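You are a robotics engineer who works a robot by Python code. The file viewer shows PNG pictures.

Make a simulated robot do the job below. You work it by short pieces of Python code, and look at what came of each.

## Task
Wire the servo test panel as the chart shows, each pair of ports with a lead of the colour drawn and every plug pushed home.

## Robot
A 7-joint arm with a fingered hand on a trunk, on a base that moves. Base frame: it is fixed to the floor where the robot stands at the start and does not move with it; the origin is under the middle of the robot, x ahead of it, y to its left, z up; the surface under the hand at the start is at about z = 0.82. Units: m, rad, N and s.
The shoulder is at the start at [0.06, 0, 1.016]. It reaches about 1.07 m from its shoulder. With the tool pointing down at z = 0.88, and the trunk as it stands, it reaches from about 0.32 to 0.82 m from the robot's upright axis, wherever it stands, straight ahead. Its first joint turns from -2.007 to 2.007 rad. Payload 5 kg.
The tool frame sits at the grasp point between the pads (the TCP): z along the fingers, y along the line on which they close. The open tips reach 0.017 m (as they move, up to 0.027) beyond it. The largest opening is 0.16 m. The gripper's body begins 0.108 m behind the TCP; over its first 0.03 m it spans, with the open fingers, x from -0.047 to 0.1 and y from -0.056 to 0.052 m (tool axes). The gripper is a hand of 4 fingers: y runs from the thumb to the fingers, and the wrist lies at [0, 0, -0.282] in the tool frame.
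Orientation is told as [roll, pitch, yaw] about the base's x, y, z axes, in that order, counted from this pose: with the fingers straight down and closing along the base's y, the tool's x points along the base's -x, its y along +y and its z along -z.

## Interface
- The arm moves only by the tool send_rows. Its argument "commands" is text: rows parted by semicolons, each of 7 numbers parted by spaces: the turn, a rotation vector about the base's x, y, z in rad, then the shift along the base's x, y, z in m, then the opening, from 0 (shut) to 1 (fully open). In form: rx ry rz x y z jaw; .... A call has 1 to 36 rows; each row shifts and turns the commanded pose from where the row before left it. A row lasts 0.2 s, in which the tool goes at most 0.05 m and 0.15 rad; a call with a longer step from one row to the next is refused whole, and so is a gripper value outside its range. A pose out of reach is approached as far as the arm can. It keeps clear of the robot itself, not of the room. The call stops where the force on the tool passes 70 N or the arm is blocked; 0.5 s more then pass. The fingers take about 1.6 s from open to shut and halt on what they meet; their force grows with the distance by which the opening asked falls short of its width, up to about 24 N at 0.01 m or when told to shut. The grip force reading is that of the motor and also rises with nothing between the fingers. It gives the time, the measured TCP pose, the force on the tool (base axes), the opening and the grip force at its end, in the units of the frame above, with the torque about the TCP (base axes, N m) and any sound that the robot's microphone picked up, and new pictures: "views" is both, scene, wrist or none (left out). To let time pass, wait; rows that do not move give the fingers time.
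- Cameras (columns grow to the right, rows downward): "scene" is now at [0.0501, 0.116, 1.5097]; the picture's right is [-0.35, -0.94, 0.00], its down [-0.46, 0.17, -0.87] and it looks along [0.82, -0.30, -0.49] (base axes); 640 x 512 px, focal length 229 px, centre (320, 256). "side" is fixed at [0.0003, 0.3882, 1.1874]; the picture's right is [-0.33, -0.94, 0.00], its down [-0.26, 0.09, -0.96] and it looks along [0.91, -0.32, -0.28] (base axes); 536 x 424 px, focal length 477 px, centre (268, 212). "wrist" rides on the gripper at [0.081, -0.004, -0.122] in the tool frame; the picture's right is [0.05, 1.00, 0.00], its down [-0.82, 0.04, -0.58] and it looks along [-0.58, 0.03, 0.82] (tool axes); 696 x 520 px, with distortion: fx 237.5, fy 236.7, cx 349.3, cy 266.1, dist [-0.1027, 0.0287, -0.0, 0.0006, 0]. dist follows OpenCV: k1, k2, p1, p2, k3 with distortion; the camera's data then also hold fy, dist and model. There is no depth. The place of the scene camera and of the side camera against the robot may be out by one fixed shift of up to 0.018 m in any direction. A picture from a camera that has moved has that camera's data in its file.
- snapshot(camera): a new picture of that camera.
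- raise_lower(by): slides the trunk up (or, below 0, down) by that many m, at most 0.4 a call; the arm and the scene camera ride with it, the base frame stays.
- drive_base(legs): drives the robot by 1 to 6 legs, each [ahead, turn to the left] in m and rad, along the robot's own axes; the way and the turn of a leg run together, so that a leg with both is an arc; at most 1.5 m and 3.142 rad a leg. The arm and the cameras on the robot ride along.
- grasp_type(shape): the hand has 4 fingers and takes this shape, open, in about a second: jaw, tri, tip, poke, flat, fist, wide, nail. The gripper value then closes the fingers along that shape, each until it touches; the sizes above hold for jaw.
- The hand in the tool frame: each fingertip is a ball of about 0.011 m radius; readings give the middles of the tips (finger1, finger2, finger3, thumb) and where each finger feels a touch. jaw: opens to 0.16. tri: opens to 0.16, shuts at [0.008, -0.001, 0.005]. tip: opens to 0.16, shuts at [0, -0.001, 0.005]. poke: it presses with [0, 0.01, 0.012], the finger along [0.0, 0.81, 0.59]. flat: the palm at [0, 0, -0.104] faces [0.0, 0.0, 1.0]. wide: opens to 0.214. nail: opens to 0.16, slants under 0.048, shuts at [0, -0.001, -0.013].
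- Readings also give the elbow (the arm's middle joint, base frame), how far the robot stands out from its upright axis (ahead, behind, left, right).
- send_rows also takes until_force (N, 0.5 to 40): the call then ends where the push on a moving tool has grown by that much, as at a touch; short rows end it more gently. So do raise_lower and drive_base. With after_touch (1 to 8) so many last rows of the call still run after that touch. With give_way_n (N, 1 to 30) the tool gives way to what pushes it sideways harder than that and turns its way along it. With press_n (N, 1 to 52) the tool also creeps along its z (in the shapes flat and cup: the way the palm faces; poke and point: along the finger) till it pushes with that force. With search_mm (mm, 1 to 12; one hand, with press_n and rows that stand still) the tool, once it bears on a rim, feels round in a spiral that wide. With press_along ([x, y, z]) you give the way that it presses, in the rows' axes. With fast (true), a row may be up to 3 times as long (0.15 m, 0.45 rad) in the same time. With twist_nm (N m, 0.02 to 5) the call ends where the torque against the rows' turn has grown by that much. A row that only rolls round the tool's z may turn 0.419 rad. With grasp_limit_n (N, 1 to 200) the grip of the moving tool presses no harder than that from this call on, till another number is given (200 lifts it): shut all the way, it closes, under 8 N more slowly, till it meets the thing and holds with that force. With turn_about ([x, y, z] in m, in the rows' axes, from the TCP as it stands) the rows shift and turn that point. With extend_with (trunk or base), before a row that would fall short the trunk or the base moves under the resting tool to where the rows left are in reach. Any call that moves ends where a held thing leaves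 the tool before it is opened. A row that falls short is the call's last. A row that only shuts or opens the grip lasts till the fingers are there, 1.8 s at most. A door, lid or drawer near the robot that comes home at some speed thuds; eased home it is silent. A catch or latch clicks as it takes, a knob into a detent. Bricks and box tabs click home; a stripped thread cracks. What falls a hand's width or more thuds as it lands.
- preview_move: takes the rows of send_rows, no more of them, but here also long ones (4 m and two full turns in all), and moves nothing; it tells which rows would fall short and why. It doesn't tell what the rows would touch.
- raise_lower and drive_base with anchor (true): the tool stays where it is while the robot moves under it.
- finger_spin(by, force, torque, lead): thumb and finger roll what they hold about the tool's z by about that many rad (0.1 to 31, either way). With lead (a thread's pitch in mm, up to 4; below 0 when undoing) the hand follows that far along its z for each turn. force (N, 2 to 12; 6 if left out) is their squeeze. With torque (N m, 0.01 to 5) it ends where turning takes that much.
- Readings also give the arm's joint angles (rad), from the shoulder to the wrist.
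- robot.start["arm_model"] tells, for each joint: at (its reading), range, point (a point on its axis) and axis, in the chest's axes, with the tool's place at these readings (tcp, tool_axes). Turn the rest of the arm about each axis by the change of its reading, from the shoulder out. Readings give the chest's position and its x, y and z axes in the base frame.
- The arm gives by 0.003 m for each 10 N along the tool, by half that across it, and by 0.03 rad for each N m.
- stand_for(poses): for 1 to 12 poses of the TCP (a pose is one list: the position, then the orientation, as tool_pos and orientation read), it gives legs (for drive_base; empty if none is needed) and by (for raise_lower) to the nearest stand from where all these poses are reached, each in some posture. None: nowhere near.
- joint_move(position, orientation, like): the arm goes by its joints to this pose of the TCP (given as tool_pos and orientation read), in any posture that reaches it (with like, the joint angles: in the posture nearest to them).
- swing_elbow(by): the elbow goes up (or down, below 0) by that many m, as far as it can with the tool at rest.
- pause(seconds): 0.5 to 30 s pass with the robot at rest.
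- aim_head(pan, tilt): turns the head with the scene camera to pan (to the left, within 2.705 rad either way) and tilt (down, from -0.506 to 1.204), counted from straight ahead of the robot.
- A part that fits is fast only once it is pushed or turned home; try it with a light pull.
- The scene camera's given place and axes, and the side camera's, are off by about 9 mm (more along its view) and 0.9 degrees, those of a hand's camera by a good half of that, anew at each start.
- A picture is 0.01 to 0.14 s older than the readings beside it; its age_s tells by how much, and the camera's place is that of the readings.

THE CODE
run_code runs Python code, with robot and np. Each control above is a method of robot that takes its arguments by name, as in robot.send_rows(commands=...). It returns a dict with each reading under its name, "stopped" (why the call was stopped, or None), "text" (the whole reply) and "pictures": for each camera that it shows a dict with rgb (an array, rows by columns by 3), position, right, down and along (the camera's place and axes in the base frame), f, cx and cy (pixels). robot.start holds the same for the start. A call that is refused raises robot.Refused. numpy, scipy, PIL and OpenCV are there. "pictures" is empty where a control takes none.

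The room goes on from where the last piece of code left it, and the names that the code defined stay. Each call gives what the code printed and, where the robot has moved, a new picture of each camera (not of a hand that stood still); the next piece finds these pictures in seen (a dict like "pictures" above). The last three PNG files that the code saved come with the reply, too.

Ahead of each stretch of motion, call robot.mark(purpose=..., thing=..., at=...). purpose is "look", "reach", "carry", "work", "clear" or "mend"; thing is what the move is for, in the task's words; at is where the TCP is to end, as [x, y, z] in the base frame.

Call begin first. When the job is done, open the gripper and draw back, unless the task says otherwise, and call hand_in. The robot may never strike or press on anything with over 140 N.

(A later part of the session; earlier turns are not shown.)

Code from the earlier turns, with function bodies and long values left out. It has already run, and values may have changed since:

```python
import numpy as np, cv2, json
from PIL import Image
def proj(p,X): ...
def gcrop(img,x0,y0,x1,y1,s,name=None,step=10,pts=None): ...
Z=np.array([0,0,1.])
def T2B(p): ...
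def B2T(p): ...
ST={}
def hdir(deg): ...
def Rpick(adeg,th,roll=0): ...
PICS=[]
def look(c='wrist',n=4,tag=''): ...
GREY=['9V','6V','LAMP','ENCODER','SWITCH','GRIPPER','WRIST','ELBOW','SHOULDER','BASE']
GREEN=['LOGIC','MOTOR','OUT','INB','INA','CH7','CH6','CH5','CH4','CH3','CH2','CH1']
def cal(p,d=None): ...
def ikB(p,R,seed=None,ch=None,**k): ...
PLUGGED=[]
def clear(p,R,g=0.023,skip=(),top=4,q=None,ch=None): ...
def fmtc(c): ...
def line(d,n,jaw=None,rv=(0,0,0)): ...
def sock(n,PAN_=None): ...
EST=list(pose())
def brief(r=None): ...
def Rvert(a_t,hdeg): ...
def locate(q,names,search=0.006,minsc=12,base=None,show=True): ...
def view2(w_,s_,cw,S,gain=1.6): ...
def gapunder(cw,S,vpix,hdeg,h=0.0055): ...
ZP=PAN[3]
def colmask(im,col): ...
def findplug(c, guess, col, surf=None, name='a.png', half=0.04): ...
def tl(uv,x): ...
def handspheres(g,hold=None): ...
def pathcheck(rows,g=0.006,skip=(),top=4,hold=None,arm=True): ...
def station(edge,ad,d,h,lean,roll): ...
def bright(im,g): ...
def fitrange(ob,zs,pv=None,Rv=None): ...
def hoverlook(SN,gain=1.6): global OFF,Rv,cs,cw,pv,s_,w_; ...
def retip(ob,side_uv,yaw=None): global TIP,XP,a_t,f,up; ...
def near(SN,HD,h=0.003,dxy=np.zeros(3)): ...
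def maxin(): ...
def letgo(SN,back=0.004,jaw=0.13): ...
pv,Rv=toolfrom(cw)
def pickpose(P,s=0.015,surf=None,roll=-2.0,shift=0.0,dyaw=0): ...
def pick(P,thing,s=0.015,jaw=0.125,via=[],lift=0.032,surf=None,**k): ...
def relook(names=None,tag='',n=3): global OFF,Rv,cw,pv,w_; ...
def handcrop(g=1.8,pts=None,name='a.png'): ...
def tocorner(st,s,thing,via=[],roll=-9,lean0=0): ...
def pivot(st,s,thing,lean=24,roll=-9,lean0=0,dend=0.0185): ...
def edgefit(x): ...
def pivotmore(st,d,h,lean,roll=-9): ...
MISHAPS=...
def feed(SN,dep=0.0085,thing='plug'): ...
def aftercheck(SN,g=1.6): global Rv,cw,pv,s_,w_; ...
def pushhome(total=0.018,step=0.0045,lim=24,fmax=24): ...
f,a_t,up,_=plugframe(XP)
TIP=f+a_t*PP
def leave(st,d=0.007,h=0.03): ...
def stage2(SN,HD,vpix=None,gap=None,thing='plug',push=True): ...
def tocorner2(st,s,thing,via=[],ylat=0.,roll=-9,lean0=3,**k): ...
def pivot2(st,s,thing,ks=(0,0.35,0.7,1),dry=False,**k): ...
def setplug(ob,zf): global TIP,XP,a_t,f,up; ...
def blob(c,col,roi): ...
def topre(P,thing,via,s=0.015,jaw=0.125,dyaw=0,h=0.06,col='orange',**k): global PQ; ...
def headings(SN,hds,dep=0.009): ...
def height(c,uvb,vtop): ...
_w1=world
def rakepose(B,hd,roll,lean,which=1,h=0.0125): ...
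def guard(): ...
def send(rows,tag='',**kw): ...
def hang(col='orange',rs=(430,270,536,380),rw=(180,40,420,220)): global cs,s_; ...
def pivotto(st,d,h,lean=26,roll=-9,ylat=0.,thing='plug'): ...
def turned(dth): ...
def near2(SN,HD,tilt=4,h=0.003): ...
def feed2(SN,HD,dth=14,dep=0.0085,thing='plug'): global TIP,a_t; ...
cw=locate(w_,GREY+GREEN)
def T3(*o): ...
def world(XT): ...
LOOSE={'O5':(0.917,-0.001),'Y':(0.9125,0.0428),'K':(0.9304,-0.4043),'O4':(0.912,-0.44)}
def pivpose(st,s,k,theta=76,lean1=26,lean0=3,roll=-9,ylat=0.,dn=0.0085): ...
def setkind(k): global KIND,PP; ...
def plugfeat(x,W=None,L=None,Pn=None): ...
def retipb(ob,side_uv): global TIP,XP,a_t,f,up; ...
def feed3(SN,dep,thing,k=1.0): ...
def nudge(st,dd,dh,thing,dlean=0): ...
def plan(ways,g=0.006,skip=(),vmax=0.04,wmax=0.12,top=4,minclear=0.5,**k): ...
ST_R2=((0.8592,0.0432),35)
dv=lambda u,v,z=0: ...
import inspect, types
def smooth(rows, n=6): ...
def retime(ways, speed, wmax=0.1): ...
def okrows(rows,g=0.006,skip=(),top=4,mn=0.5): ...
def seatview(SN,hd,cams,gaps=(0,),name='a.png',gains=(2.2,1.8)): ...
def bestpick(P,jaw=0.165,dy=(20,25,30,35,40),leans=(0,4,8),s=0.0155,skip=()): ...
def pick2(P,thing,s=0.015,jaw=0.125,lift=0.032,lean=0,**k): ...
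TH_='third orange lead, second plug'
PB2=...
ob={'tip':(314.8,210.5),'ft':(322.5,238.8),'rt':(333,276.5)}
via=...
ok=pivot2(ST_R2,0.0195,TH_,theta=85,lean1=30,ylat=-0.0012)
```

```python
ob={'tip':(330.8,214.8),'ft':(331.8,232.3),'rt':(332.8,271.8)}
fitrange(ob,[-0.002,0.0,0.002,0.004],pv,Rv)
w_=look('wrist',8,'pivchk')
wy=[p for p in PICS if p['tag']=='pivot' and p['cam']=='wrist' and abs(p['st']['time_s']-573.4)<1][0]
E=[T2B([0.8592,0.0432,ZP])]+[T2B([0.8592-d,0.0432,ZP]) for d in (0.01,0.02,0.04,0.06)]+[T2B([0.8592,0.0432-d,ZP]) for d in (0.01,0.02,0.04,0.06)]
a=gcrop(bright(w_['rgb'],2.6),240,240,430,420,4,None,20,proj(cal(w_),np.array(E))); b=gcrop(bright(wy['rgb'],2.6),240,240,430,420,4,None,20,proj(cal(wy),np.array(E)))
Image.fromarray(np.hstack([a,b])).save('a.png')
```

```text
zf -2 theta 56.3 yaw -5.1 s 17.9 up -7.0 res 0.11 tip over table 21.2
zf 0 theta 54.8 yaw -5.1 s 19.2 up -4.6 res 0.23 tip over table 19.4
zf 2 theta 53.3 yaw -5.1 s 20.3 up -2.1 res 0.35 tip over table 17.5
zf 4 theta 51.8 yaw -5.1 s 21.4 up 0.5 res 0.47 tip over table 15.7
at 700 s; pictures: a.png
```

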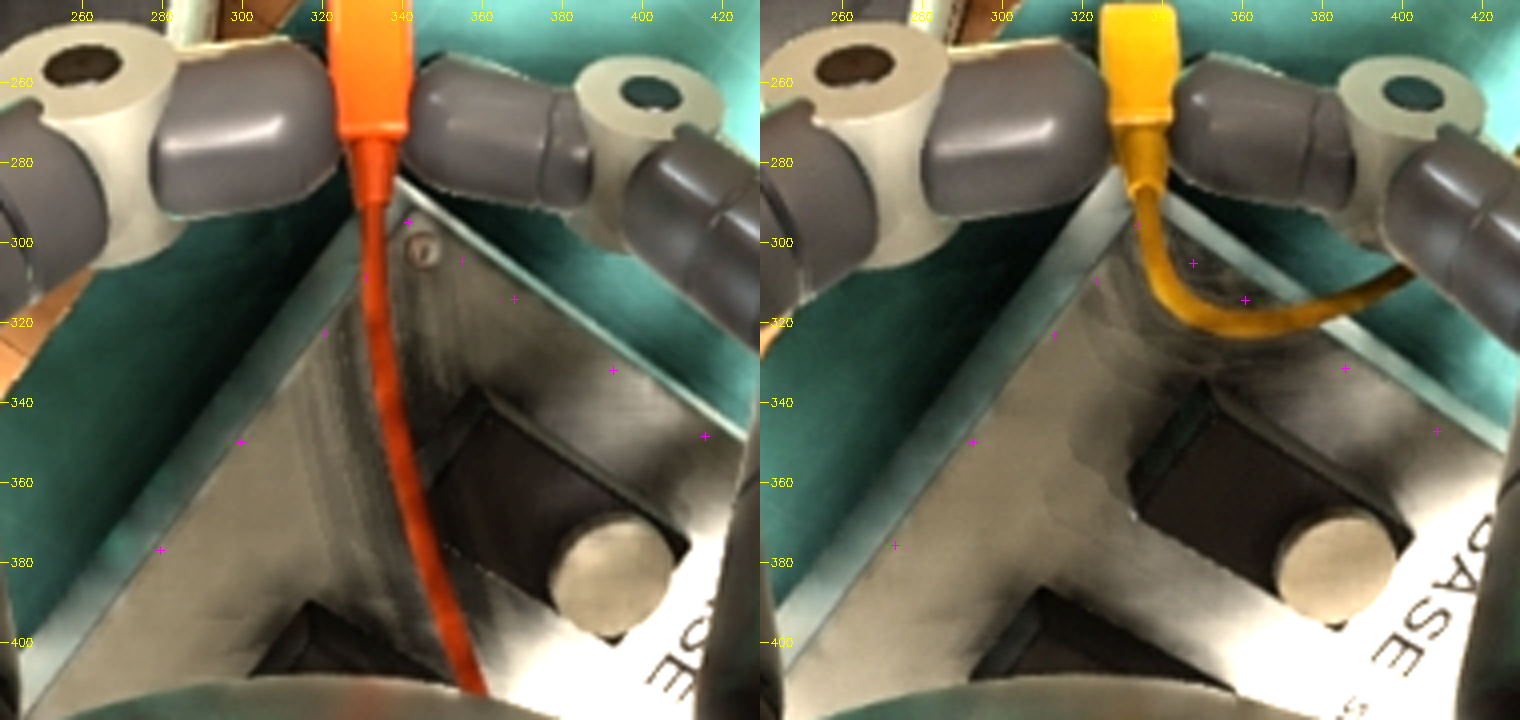

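```python
p_,R_=EST[0].copy(),EST[1].copy(); lat=hdir(35-90); out=hdir(35)
ways=[(p_+Z*0.007+lat*0.0008,R_,0.),(p_+Z*0.0095+lat*0.0038-out*0.0002,R_,0.),(p_+Z*0.005+lat*0.0038-out*0.0005,R_,0.),(p_+Z*0.0003+lat*0.0038-out*0.0013,R_,0.)]
rows=plan(ways,vmax=0.004,wmax=0.05,top=3)
if rows is not None:
    robot.mark(purpose='mend',thing=TH_,at=list(ways[-1][0])); send(rows,until_force=5); brief(); relook(tag='pivot')
    a=gcrop(bright(w_['rgb'],2.2),290,205,380,320,7,'a.png',10)
```

```text
clearance: spare/table 5.3@7; spare/parts 5.9@0; fingertip/panel 6.2@0 | rows 8 q [-0.59  0.11 -0.41  2.5   0.54  1.   -1.43]
t 701.6 T [0.8759 0.0522 0.8364] F [ 0.6  0.6 -0.1] M [0.01, 0.02, 0.02] gap 0.0049 grip 2.8 | stop: 
   touch [None, [0.0001, 0.0036, -0.0104], None, [0.001, -0.0081, -0.0076]]
no rings
OFF [-1. -1. -0.]
at 702 s; pictures: scene, wrist, side, a.png
```

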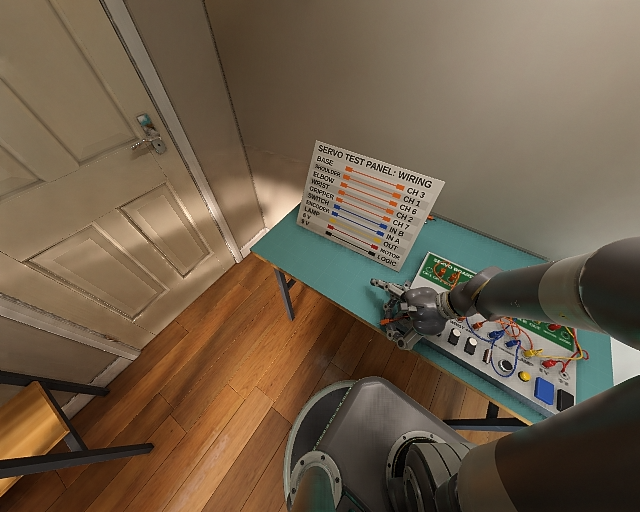

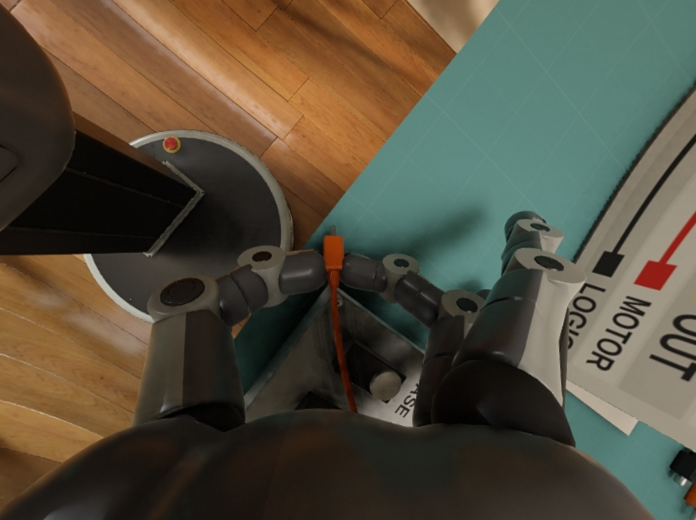

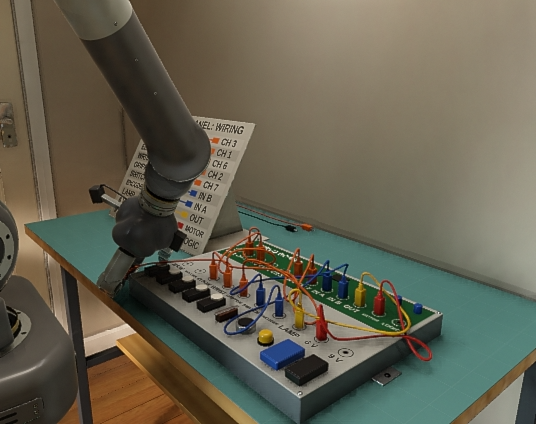

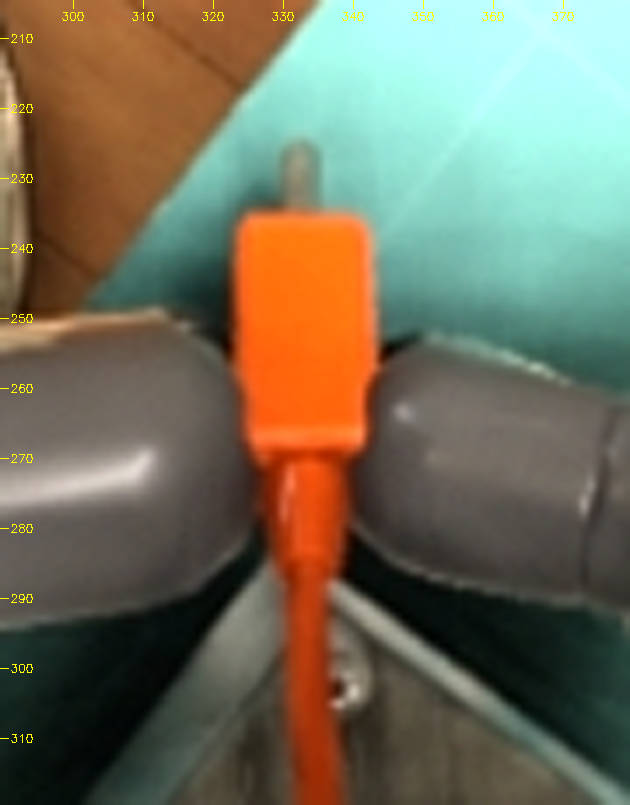

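```python
ob={'tip':(332.5,224.8),'ft':(333,235),'rt':(333.5,266.3)}
fitrange(ob,[0.004,0.006,0.008,0.010],pv,Rv)
print(np.array(ST['fingertips'])); print(ST['text'])
MISHAPS.append('t=699: boot of an orange plug missed the panel corner by 4 mm, tipping repeated')
```

```text
zf 4 theta 73.3 yaw -4.2 s 19.0 up -4.0 res 0.39 tip over table 7.8
zf 6 theta 72.5 yaw -4.2 s 20.6 up -2.2 res 0.45 tip over table 5.7
zf 8 theta 71.7 yaw -4.2 s 22.2 up -0.3 res 0.52 tip over table 3.6
zf 10 theta 70.9 yaw -4.3 s 23.8 up 1.6 res 0.57 tip over table 1.5
[[ 0.03    0.1111 -0.0046]
 [-0.0003  0.0109 -0.0117]
 [-0.0305  0.1095 -0.0037]
 [-0.0006 -0.0162 -0.0146]]
time_s: 701.6
tool_pos: [0.7958, 0.3696, 0.8364]
orientation: [0.18, 0.519, -2.066]
contact_force: [0.3, 0.8, -0.1]
moment: [0.01, 0.02, 0.02]
finger_gap: 0.0049
grasp_force: 2.8
shape: nail
fingertips: [[0.03, 0.1111, -0.0046], [-0.0003, 0.0109, -0.0117], [-0.0305, 0.1095, -0.0037], [-0.0006, -0.0162, -0.0146]]
touch: [-, [0.0001, 0.0036, -0.0104], -, [0.001, -0.0081, -0.0076]]
joint angles: [-0.654, 0.122, -0.476, 2.503, 0.555, 1.002, -1.449]
elbow: [0.5908, 0.4874, 1.3966]
joints allow a turn about the tool's z of: [5.934, -1.571]
trunk travel left (down, up): [-0.626, 0.364]
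robot x, y, heading: [0.5118, 0.603, -1.245]
stands out: [0.438, 0.302, 0.345, 0.345]
chest position: [0.513, 0.604, 1.017]
chest axes: [[0.3174, -0.9483, 0.0], [0.9483, 0.3174, -0.0002], [0.0002, 0.0, 1.0]]
head pan, tilt: [0.649, 0.949]
at 702 s; pictures: none, as the robot has not moved
```

```python
d=-hdir(35)*0.002-Z*0.0012; p_=EST[0]+d
print(fmtc(clear(p_,EST[1],0.006,top=3)))
robot.mark(purpose='work',thing=TH_,at=list(p_)); send(line(d,3,0.0),until_force=4.5,grasp_limit_n=5.5); brief(); print(np.array(ST['fingertips'])); relook(tag='pivot')
a=gcrop(bright(w_['rgb'],2.2),290,205,380,320,7,'a.png',10)
```

```text
spare/table 3.2; spare/parts 4.7; fingertip/panel 5.7
t 702.5 T [0.8759 0.0516 0.8372] F [ 1.   1.2 -0.7] M [0.02, 0.03, 0.01] gap 0.005 grip 3.2 | stop: 
   touch [None, [0.0008, 0.0041, -0.0106], None, [0.0021, -0.0093, -0.0091]]
[[ 0.03    0.1111 -0.0046]
 [-0.0003  0.0109 -0.0117]
 [-0.0305  0.1095 -0.0037]
 [-0.0006 -0.0162 -0.0146]]
no rings
OFF [-1.3  0.4 -1.4]
at 703 s; pictures: scene, wrist, side, a.png
```

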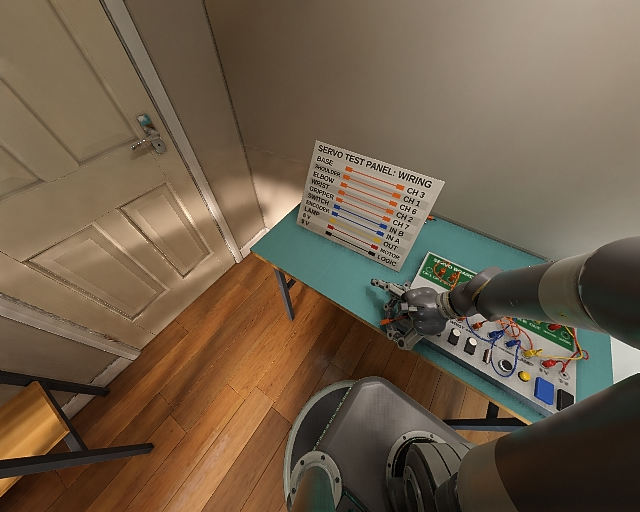

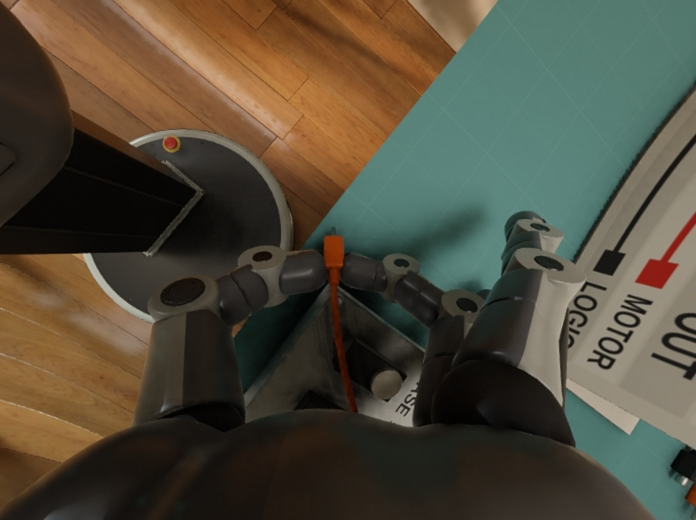

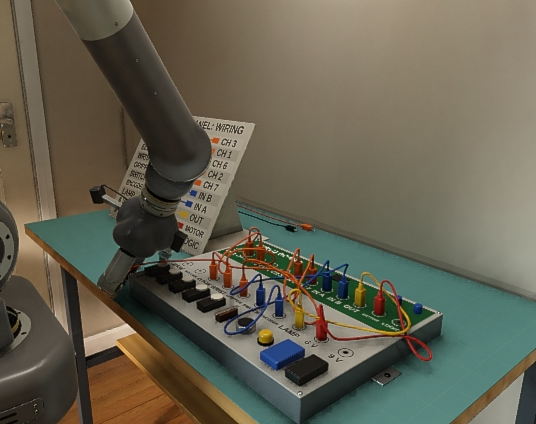

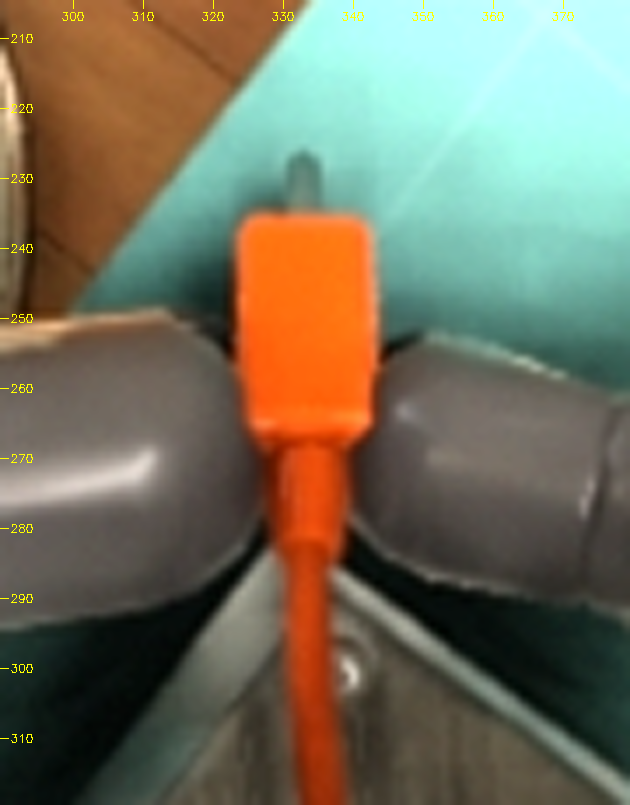

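```python
ob={'tip':(332.9,226.0),'ft':(333.3,235),'rt':(333.7,264.3)}
fitrange(ob,[0.006,0.008,0.010],pv,Rv); setplug(ob,0.008)
headings('BASE',[65,72,78])
SN='BASE'; HD=72; S=sock(SN); Ri=Rvert(a_t,HD); OFF=T2B([0.0,0.0,0]); ph=S+Z*0.025-Ri@TIP+OFF
ways=leave(ST_R2)+[(T2B([0.868,0.025,0.925]),Rpick(55,0,-3),0.),(ph+dv(0.004,0.012,0.022),Ri,0.),(ph,Ri,0.)]
rows=plan(ways,g=0.0125,vmax=0.022,wmax=0.1)
if rows is not None:
    robot.mark(purpose='carry',thing=TH_+' to BASE',at=list(ph)); send(rows); brief(); hoverlook(SN)
```

```text
zf 6 theta 76.2 yaw -4.0 s 20.4 up -3.3 res 0.39 tip over table 5.3
zf 8 theta 75.5 yaw -4.0 s 22.1 up -1.6 res 0.45 tip over table 3.2
zf 10 theta 74.8 yaw -4.0 s 23.8 up 0.2 res 0.50 tip over table 1.1
TIP [10.9 -4.1 22.8] axis [ 0.25 -0.07  0.97]
65 thumb/parts 13.1; nail/panel 14.1; thumbtip/panel 16.5; thumb/panel 17.0 || open thumb/parts 11.5; nail/panel 13.7 || home spare/chart 19.9; thumb/parts 20.0
72 nail/panel 14.1; thumb/plug ELBOW 14.8; thumbtip/panel 16.5; thumb/parts 16.9 || open thumb/plug ELBOW 12.4; nail/panel 13.7 || home thumb/plug ELBOW 19.0; nail/panel 22.5
78 thumb/plug ELBOW 9.9; nail/panel 14.1; thumbtip/panel 16.5; thumb/panel 17.0 || open thumb/plug ELBOW 7.8; nail/panel 13.7 || home thumb/plug ELBOW 16.1; nail/panel 22.5
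clearance: fingertip/panel 12.9@0; thumbtip/panel 12.9@0; finger/panel 14.7@0; thumb/panel 16.9@0 | rows 14 q [-0.8  -0.07 -0.3   2.35 -0.43  0.74 -0.84]
t 705.7 T [ 0.8334 -0.0632  0.907 ] F [-1.  -0.1 -1.7] M [0.0, -0.02, 0.0] gap 0.0035 grip 5.8 | stop: 
   touch [None, [0.0019, 0.0045, -0.0043], None, [0.0009, -0.0073, -0.0052]]
located wrist ['SWITCH', 'WRIST', 'ELBOW', 'SHOULDER', 'BASE', 'CH3'] shift [-1.7  0.7  0.2] rot [-0.8 -0.6 -0.7] rms 0.07
tip rel socket [-3.   1.9 26.1] tilt [-0.  -0.1]
at 706 s; pictures: scene, wrist, side, a.png
```

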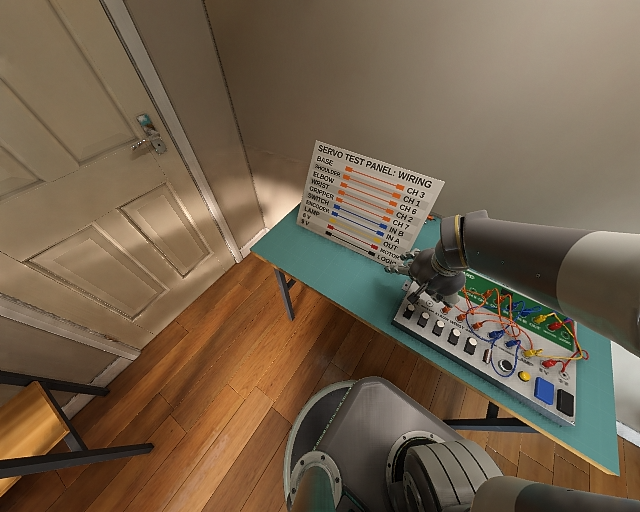

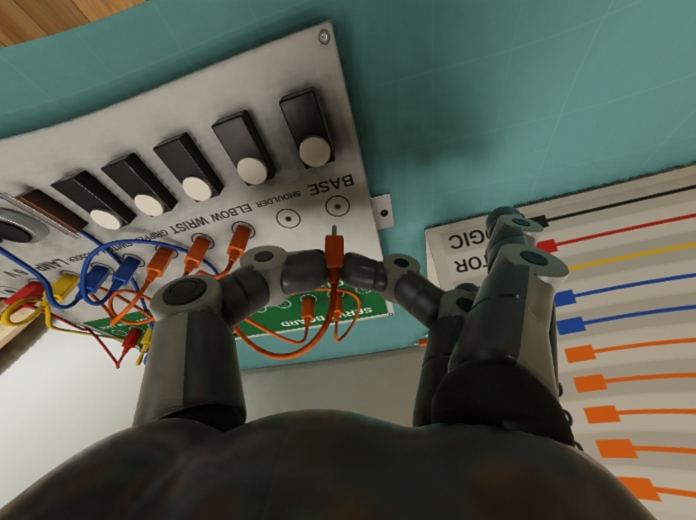

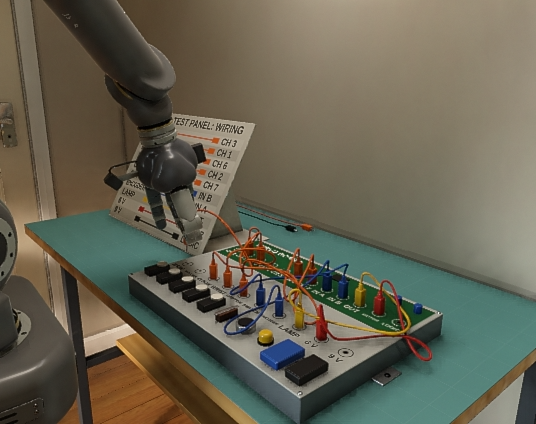

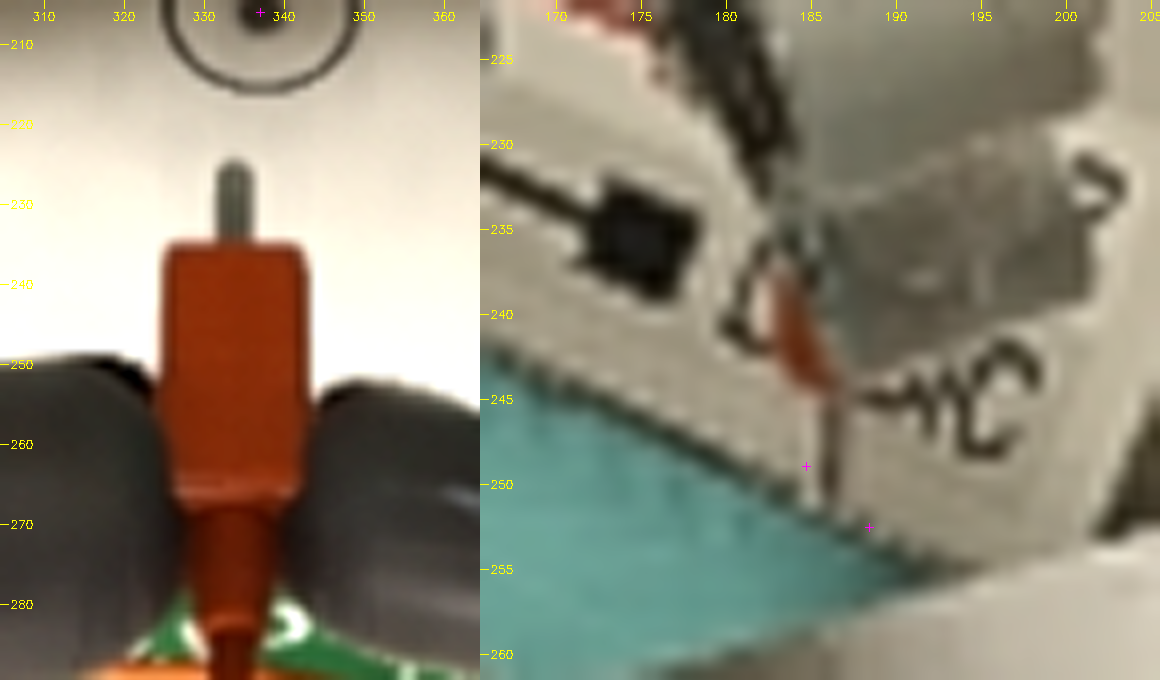

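```python
ob={'tip':(333.8,224.3),'ft':(334,234.8),'rt':(333.8,264.5)}
retip(ob,(186.2,251.8)); print(a_t,TIP); headings(SN,[HD],0.015)
near(SN,HD,h=0.0035); hoverlook(SN)
```

```text
tip in tool [11.9 -3.6 24.7] [array([-0. , -0.1]), array([ 0., -0.])]
front [ 6.6 -2.7 10.1] theta 72.5 yaw -3.2 tip [11.2 -3.5 24.7] pinch s 24.0 up 0.6 sd [0.2 0.1 0.1 0.7 0.4] res [ 0.3 -0.3 -0.4  0.6  0.1 -0.3 -0.  -0.6]
[ 0.2998 -0.056   0.9524] [ 0.0119 -0.0036  0.0247]
72 nail/panel 10.1; thumbtip/panel 12.9; thumb/panel 13.4; thumb/parts 13.6 || open nail/panel 9.8; thumb/parts 12.3 || home thumb/plug ELBOW 19.0; nail/panel 22.5
t 707.2 T [ 0.837  -0.0659  0.8843] F [-1.1 -0.  -0.1] M [0.04, 0.01, -0.02] gap 0.0035 grip 5.5 | stop: 
   touch [None, [0.0017, 0.0039, -0.0048], None, [0.0005, -0.0082, -0.006]]
located wrist ['SWITCH', 'WRIST', 'ELBOW', 'SHOULDER', 'BASE', 'CH4', 'CH1'] shift [-1.7  1.4 -0. ] rot [ 0.4 -0.4 -1.2] rms 0.07
tip rel socket [ 1.8 -0.9  1.7] tilt [0.  0.2]
at 707 s; pictures: scene, wrist, side, a.png
```

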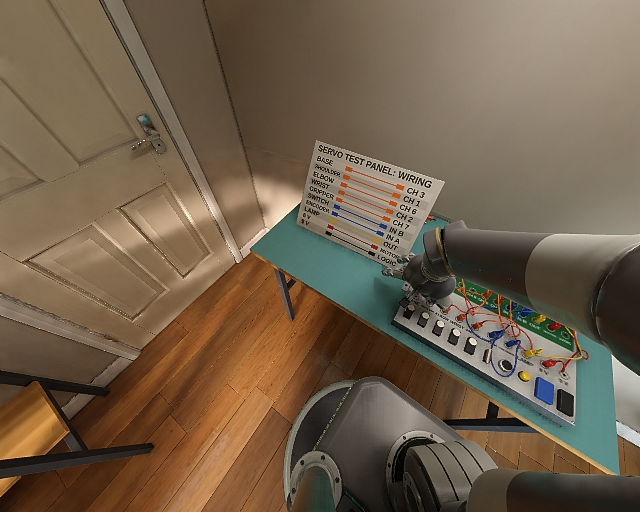

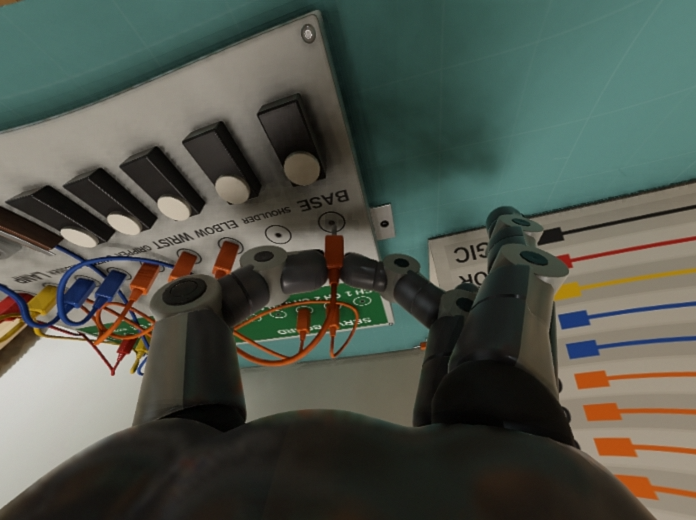

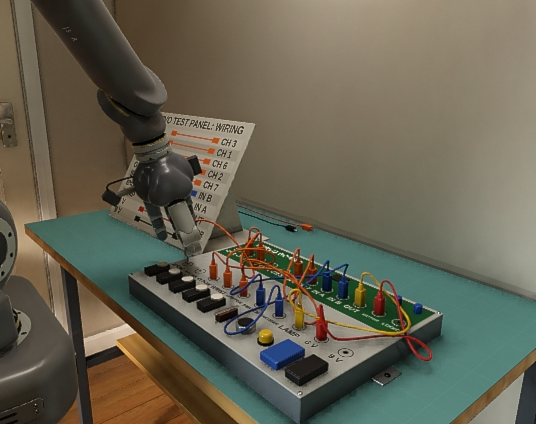

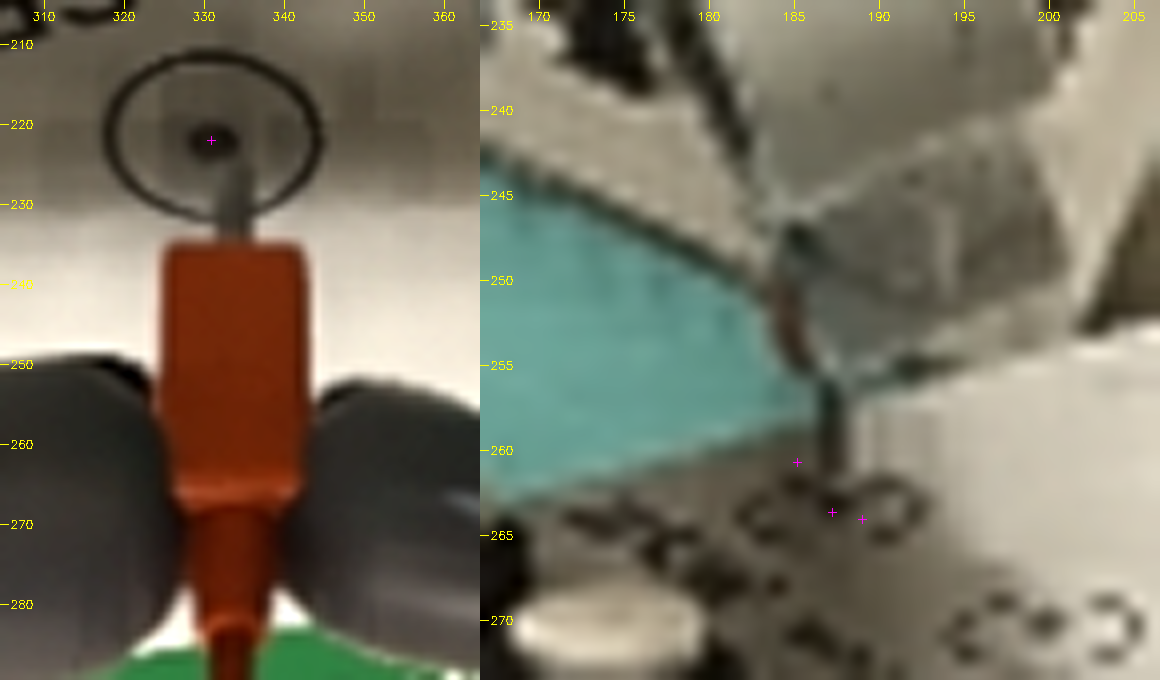

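```python
ok=feed3(SN,0.0085,TH_,k=0.9); print(ok)
if ok:
    print(fmtc(clear(EST[0]-Z*0.011,EST[1],0.006,top=4)))
    heard=pushhome(0.016,lim=22); print('snap',heard)
aftercheck(SN)
```

```text
t 708.7 T [ 0.8359 -0.0646  0.8785] F [-0.1 -0.3  0.2] M [0.0, 0.0, -0.01] gap 0.0032 grip 8.3 | stop: 
   touch [None, [0.0019, 0.004, -0.0041], None, [0.0024, -0.0082, -0.0062]]
t 709.5 T [ 0.835  -0.0634  0.877 ] F [0.8 0.1 1.4] M [0.0, 0.0, 0.02] gap 0.0032 grip 7.9 | stop: 
   touch [None, [0.0024, 0.0045, -0.0044], None, [0.0019, -0.0083, -0.0059]]
True
nail/panel 5.9; thumbtip/panel 8.7; thumb/panel 9.2; fingertip/panel 10.2
  F [-0.1 -1.1  5.2] z 0.8730  
  F [-0.1 -0.6  5.9] z 0.8699 snap 
  F [-1.   0.6 11.6] z 0.8673
snap True
tip rel socket [ -0.1   0.7 -14.9]
at 712 s; pictures: scene, wrist, side, a.png
```

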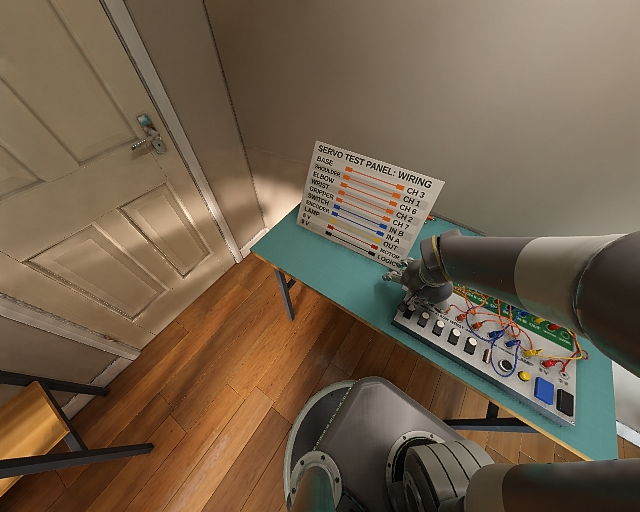

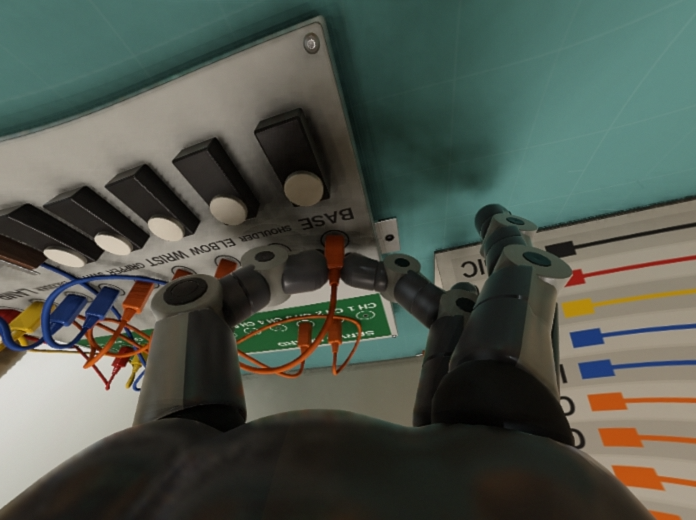

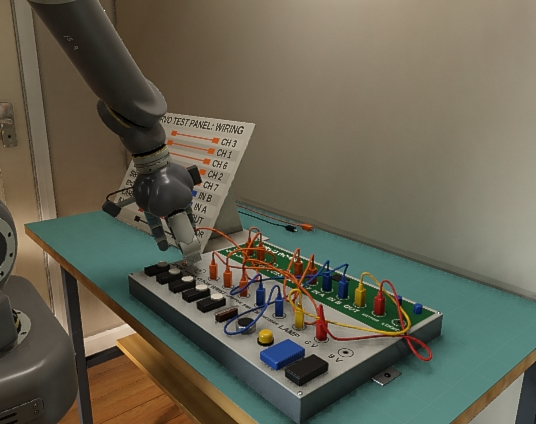

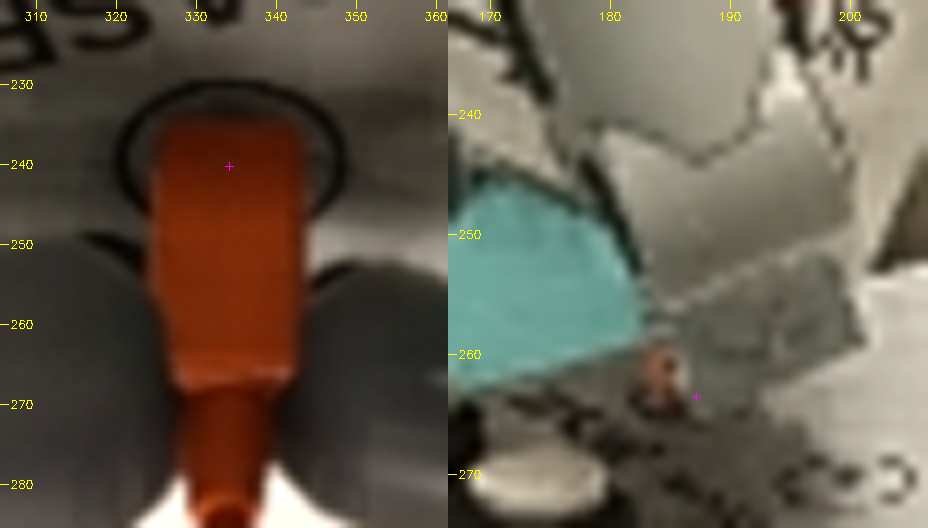

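```python
print('gap',gapunder(cw,S,234.0,HD)); PLUGGED.append('BASE')
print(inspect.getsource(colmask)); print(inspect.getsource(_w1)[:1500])
c_=locate(PICS[228],GREY+GREEN,show=False)
PK=findplug(c_,np.array([0.930,-0.404,180.]),'black',name='t.png'); a=np.array(Image.open('t.png'))
PO4=findplug(c_,np.array([0.912,-0.44,180.]),'orange',name='t.png'); b=np.array(Image.open('t.png')); Image.fromarray(np.hstack([a,b])).save('a.png')
q0=np.array([-0.45,0.85,-0.3,1.1,-0.5,1.8,-1.5]); OFF=T2B([0,0,0.])
for hd in (40,55,70,85):
    for ro,le in ((10,8),(14,8)):
        s2=''
        for B in ((0.952,-0.423),(0.82,-0.393)):
            p_,R_=rakepose(B,hd,ro,le,-1); q_,e_=ikB(p_,R_,q0); s2+=str(B2T(p_).round(3))+' '+fmtc(clear(p_,R_,0.02,{('spare','table'),'loose K','loose O4'},top=4,q=q_))+'\n      '
        print(hd,ro,le,s2,q_.round(2))
```

```text
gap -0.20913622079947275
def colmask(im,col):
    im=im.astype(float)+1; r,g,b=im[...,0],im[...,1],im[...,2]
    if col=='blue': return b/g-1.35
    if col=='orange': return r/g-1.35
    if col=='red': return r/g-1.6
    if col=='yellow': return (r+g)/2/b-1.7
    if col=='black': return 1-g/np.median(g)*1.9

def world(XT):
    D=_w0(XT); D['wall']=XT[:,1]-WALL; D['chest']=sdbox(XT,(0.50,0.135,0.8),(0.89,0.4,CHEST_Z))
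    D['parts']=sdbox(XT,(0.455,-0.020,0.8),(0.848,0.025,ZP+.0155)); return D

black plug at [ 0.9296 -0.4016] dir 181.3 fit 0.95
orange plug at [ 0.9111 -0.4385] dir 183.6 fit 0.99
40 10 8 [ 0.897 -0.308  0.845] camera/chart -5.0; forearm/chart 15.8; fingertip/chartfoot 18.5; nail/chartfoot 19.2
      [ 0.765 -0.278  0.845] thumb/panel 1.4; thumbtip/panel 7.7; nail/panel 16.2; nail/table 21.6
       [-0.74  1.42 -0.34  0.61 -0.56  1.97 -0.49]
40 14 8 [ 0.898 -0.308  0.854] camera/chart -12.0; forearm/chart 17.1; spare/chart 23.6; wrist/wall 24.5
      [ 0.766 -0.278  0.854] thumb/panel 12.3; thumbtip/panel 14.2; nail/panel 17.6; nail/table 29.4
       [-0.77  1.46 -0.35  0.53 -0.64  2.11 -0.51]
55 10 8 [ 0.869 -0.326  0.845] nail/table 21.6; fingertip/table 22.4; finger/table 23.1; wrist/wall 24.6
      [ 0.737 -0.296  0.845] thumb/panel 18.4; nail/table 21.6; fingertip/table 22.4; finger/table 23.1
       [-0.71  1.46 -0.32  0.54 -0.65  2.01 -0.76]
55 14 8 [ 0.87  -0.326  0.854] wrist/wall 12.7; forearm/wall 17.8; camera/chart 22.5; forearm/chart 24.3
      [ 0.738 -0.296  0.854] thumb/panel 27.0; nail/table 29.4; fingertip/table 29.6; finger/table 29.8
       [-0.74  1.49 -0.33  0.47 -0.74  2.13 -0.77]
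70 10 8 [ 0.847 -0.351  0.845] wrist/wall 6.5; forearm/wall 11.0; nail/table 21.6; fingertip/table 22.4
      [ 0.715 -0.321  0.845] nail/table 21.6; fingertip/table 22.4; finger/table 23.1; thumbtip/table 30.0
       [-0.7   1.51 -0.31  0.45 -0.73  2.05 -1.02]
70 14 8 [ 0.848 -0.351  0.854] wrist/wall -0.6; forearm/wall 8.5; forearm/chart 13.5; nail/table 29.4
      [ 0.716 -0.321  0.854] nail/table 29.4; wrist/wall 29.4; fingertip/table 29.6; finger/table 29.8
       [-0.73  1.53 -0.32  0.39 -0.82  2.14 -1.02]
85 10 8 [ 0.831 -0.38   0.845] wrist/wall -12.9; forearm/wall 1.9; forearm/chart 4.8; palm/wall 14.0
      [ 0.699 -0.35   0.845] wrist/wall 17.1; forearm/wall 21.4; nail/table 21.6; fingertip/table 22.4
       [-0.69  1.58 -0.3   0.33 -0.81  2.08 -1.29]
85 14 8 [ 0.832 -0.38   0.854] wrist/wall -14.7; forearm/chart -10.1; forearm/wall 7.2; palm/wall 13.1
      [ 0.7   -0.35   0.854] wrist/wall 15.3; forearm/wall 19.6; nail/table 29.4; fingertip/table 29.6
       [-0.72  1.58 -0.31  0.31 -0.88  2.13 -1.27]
at 712 s; pictures: t.png, a.png
```

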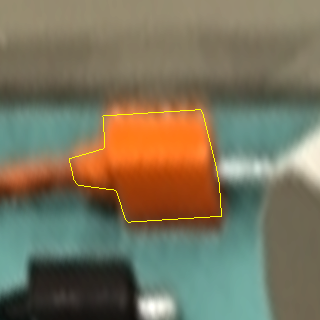

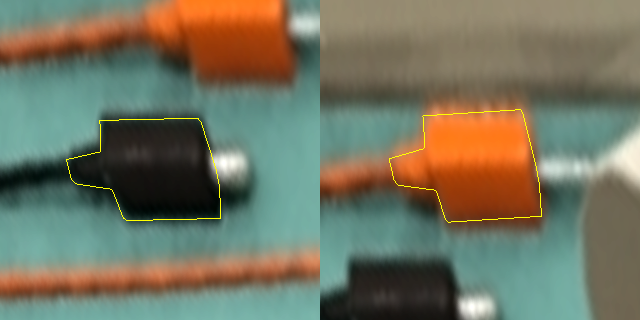

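```python
LOOSE['K']=(0.9296,-0.403); LOOSE['O4']=(0.9115,-0.4395)
RK=dict(hd=56,roll=10,lean=6,which=-1)
pr,Rr=rakepose((0.952,-0.4225),**RK); print(B2T(pr))
p_,R_=EST[0].copy(),EST[1].copy()
ways=[(p_+Z*0.035,R_,0.125),(p_+dv(-0.012,0.004,0.085),Rpick(72,-10,-2),0.125),(T2B([0.745,-0.11,1.005]),Rpick(62,-2,0),0.125),(T2B([0.735,-0.265,0.985]),Rpick(56,2,3),0.125),(T2B([0.785,-0.32,0.905]),Rpick(56,5,8),0.125),(pr+Z*0.026+dv(-0.025,0),Rr,0.125),(pr+Z*0.022,Rr,0.125)]
rows=plan(ways,g=0.02,top=8)
```

```text
[ 0.8668 -0.3269  0.8441]
clearance: thumbtip/plug BASE 2.1@0; fingertip/plug BASE 3.3@0; nail/plug BASE 4.4@0; thumb/plug BASE 7.8@0; finger/plug BASE 8.6@0; camera/chart 11.2@14; thumb/plug ELBOW 14.4@0; spare/loose K 16.0@14 | rows 16 q [-0.75  1.62  0.03  0.24 -1.01  2.25 -0.58]
at 712 s; pictures: scene, wrist, side
```

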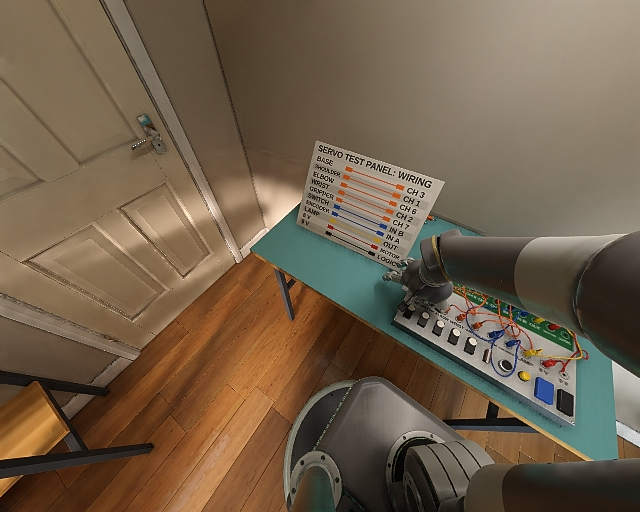

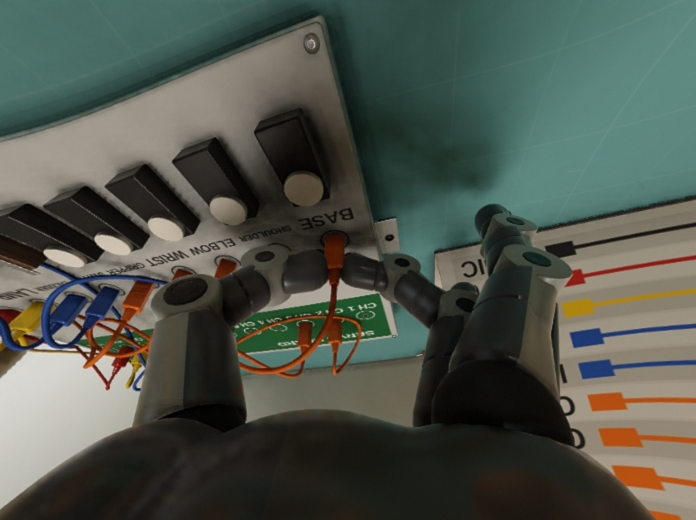

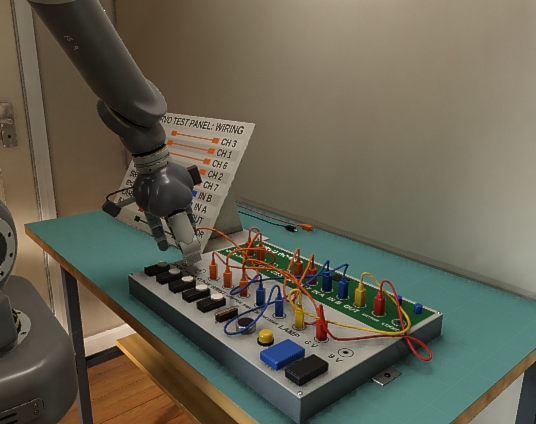

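```python
SH=T2B([0.695,0.313,1.015])
for B in ((0.952,-0.4225),(0.934,-0.452)):
  print(B)
  for hd in (45,55,62,70,78):
    for ro,le in ((4,2),(6,2)):
        p_,R_=rakepose(B,hd,ro,le,-1); W=p_+R_@[0,0,-0.282]; q_,e_=ikB(p_,R_,q0)
        c1_=clear(p_,R_,0.02,{'table','loose K','loose O4'},top=3,q=q_); c2_=clear(p_+Z*0.022,R_,0.02,{'table','loose K','loose O4'},top=1)
        print(hd,ro,le,B2T(p_).round(3),'reach %.3f'%np.linalg.norm(W-SH),'q4 %.2f'%q_[3],fmtc(c1_),'| hover',fmtc(c2_))
```

```text
(0.952, -0.4225)
45 4 2 [ 0.886 -0.313  0.829] reach 0.683 q4 0.52 wrist/chart -2.2; forearm/chart 2.8; fingertip/chartfoot 7.9 | hover wrist/chart -0.3
45 6 2 [ 0.886 -0.313  0.833] reach 0.692 q4 0.48 wrist/chart 1.3; camera/chart 5.9; forearm/chart 7.8 | hover wrist/chart 3.8
55 4 2 [ 0.868 -0.326  0.829] reach 0.690 q4 0.49 wrist/chart 15.0; camera/chart 17.4; forearm/chart 18.9 | hover camera/chart 6.7
55 6 2 [ 0.867 -0.326  0.833] reach 0.698 q4 0.44 forearm/chart 16.0; wrist/chart 16.5; camera/chart 18.0 | hover camera/chart 7.3
62 4 2 [ 0.856 -0.337  0.829] reach 0.697 q4 0.45 camera/chart 22.1; forearm/chart 26.1; wrist/chart 27.9 | hover camera/chart 11.9
62 6 2 [ 0.856 -0.337  0.833] reach 0.704 q4 0.41 camera/chart 21.5; forearm/chart 22.3; wrist/chart 27.9 | hover camera/chart 11.0
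70 4 2 [ 0.845 -0.351  0.829] reach 0.706 q4 0.39 spare/chartfoot 31.8; spare/wall 32.2; spare/chart 33.1 | hover camera/chart 28.2
70 6 2 [ 0.845 -0.351  0.833] reach 0.712 q4 0.36 forearm/chart 30.1; spare/chartfoot 31.8; spare/wall 32.2 | hover camera/chart 25.2
78 4 2 [ 0.836 -0.366  0.829] reach 0.717 q4 0.32 spare/chartfoot 29.4; wrist/wall 31.4; spare/wall 32.2 | hover wrist/wall 31.4
78 6 2 [ 0.836 -0.366  0.833] reach 0.722 q4 0.29 wrist/wall 29.3; spare/chartfoot 29.4; spare/wall 32.2 | hover wrist/wall 29.3
(0.934, -0.452)
45 4 2 [ 0.868 -0.342  0.829] reach 0.706 q4 0.40 spare/wall 2.5; forearm/chart 22.4; camera/chart 27.2 | hover spare/wall 2.5
45 6 2 [ 0.868 -0.342  0.833] reach 0.715 q4 0.34 spare/wall 2.6; forearm/chart 21.0; camera/chart 23.9 | hover spare/wall 2.6
55 4 2 [ 0.85  -0.355  0.829] reach 0.714 q4 0.35 spare/wall 2.6; forearm/chart 35.5; wrist/wall 36.8 | hover spare/wall 2.6
55 6 2 [ 0.849 -0.355  0.833] reach 0.721 q4 0.30 spare/wall 2.6; wrist/wall 31.1; forearm/chart 32.6 | hover spare/wall 2.6
62 4 2 [ 0.838 -0.366  0.829] reach 0.721 q4 0.30 spare/wall 2.6; wrist/wall 27.3; forearm/wall 30.7 | hover spare/wall 2.6
62 6 2 [ 0.838 -0.366  0.833] reach 0.728 q4 0.26 spare/wall 2.6; wrist/wall 22.6; forearm/wall 26.2 | hover spare/wall 2.6
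70 4 2 [ 0.827 -0.38   0.829] reach 0.731 q4 0.23 spare/wall 2.7; wrist/wall 15.1; forearm/wall 18.6 | hover spare/wall 2.7
70 6 2 [ 0.827 -0.38   0.833] reach 0.736 q4 0.19 spare/wall 2.7; wrist/wall 11.7; forearm/wall 15.2 | hover spare/wall 2.7
78 4 2 [ 0.818 -0.396  0.829] reach 0.742 q4 0.15 wrist/wall 1.9; spare/wall 2.7; forearm/wall 5.3 | hover wrist/wall 1.9
78 6 2 [ 0.818 -0.396  0.833] reach 0.747 q4 0.11 wrist/wall -0.2; spare/wall 2.7; forearm/wall 3.3 | hover wrist/wall -0.2
at 712 s; pictures: none, as the robot has not moved
```

```python
RK=dict(hd=70,roll=4,lean=2,which=-1); OFF=T2B([0,0,0.])
pr,Rr=rakepose((0.952,-0.4225),**RK)
letgo(SN,jaw=0.125)
p_,R_=EST[0].copy(),EST[1].copy()
ways=[(p_+Z*0.035,R_,0.125),(p_+dv(-0.012,0.004,0.085),Rpick(72,-10,-2),0.125),(T2B([0.742,-0.11,1.005]),Rpick(70,-2,0),0.125),(T2B([0.73,-0.275,0.985]),Rpick(70,0,1),0.125),(T2B([0.765,-0.342,0.905]),Rpick(70,2,3),0.125),(pr+Z*0.03+dv(-0.025,0),Rr,0.125),(pr+Z*0.024,Rr,0.125)]
rows=plan(ways,g=0.02,top=8,vmax=0.035)
TH_='black lead, near plug'
if rows is not None:
    robot.mark(purpose='reach',thing=TH_,at=list(pr)); send(rows); brief(); relook(tag='rake')
    PK=findplug(cw,PK,'black'); print(np.array(ST['fingertips']))
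    Bc=pv+Rv@np.array(ST['fingertips'][2]); print('ball',B2T(Bc),'other',B2T(pv+Rv@np.array(ST['fingertips'][0])))
```

```text
clearance: thumbtip/plug BASE 2.0@0; fingertip/plug BASE 3.5@0; nail/plug BASE 4.3@0; thumb/plug BASE 7.7@0; finger/plug BASE 9.1@0; thumb/plug ELBOW 16.3@0; spare/loose K 18.2@17; spare/loose O4 21.3@17 | rows 19 q [-0.7   1.56  0.    0.37 -0.89  1.98 -0.74]
t 718.4 T [ 0.8456 -0.3507  0.8512] F [ 0.  -0.5 -0.1] M [0.01, 0.01, -0.06] gap 0.02 grip 0.2 | stop: 
no rings
OFF [-1.8 -0.9  0.7]
black plug at [ 0.9311 -0.4021] dir 179.8 fit 0.72
[[ 0.0299  0.1257 -0.0158]
 [-0.0001  0.0215 -0.0105]
 [-0.0296  0.124  -0.0152]
 [ 0.0002 -0.0225 -0.0132]]
ball [ 0.9548 -0.4206  0.8567] other [ 0.977  -0.3654  0.8592]
at 718 s; pictures: scene, wrist, side, a.png
```

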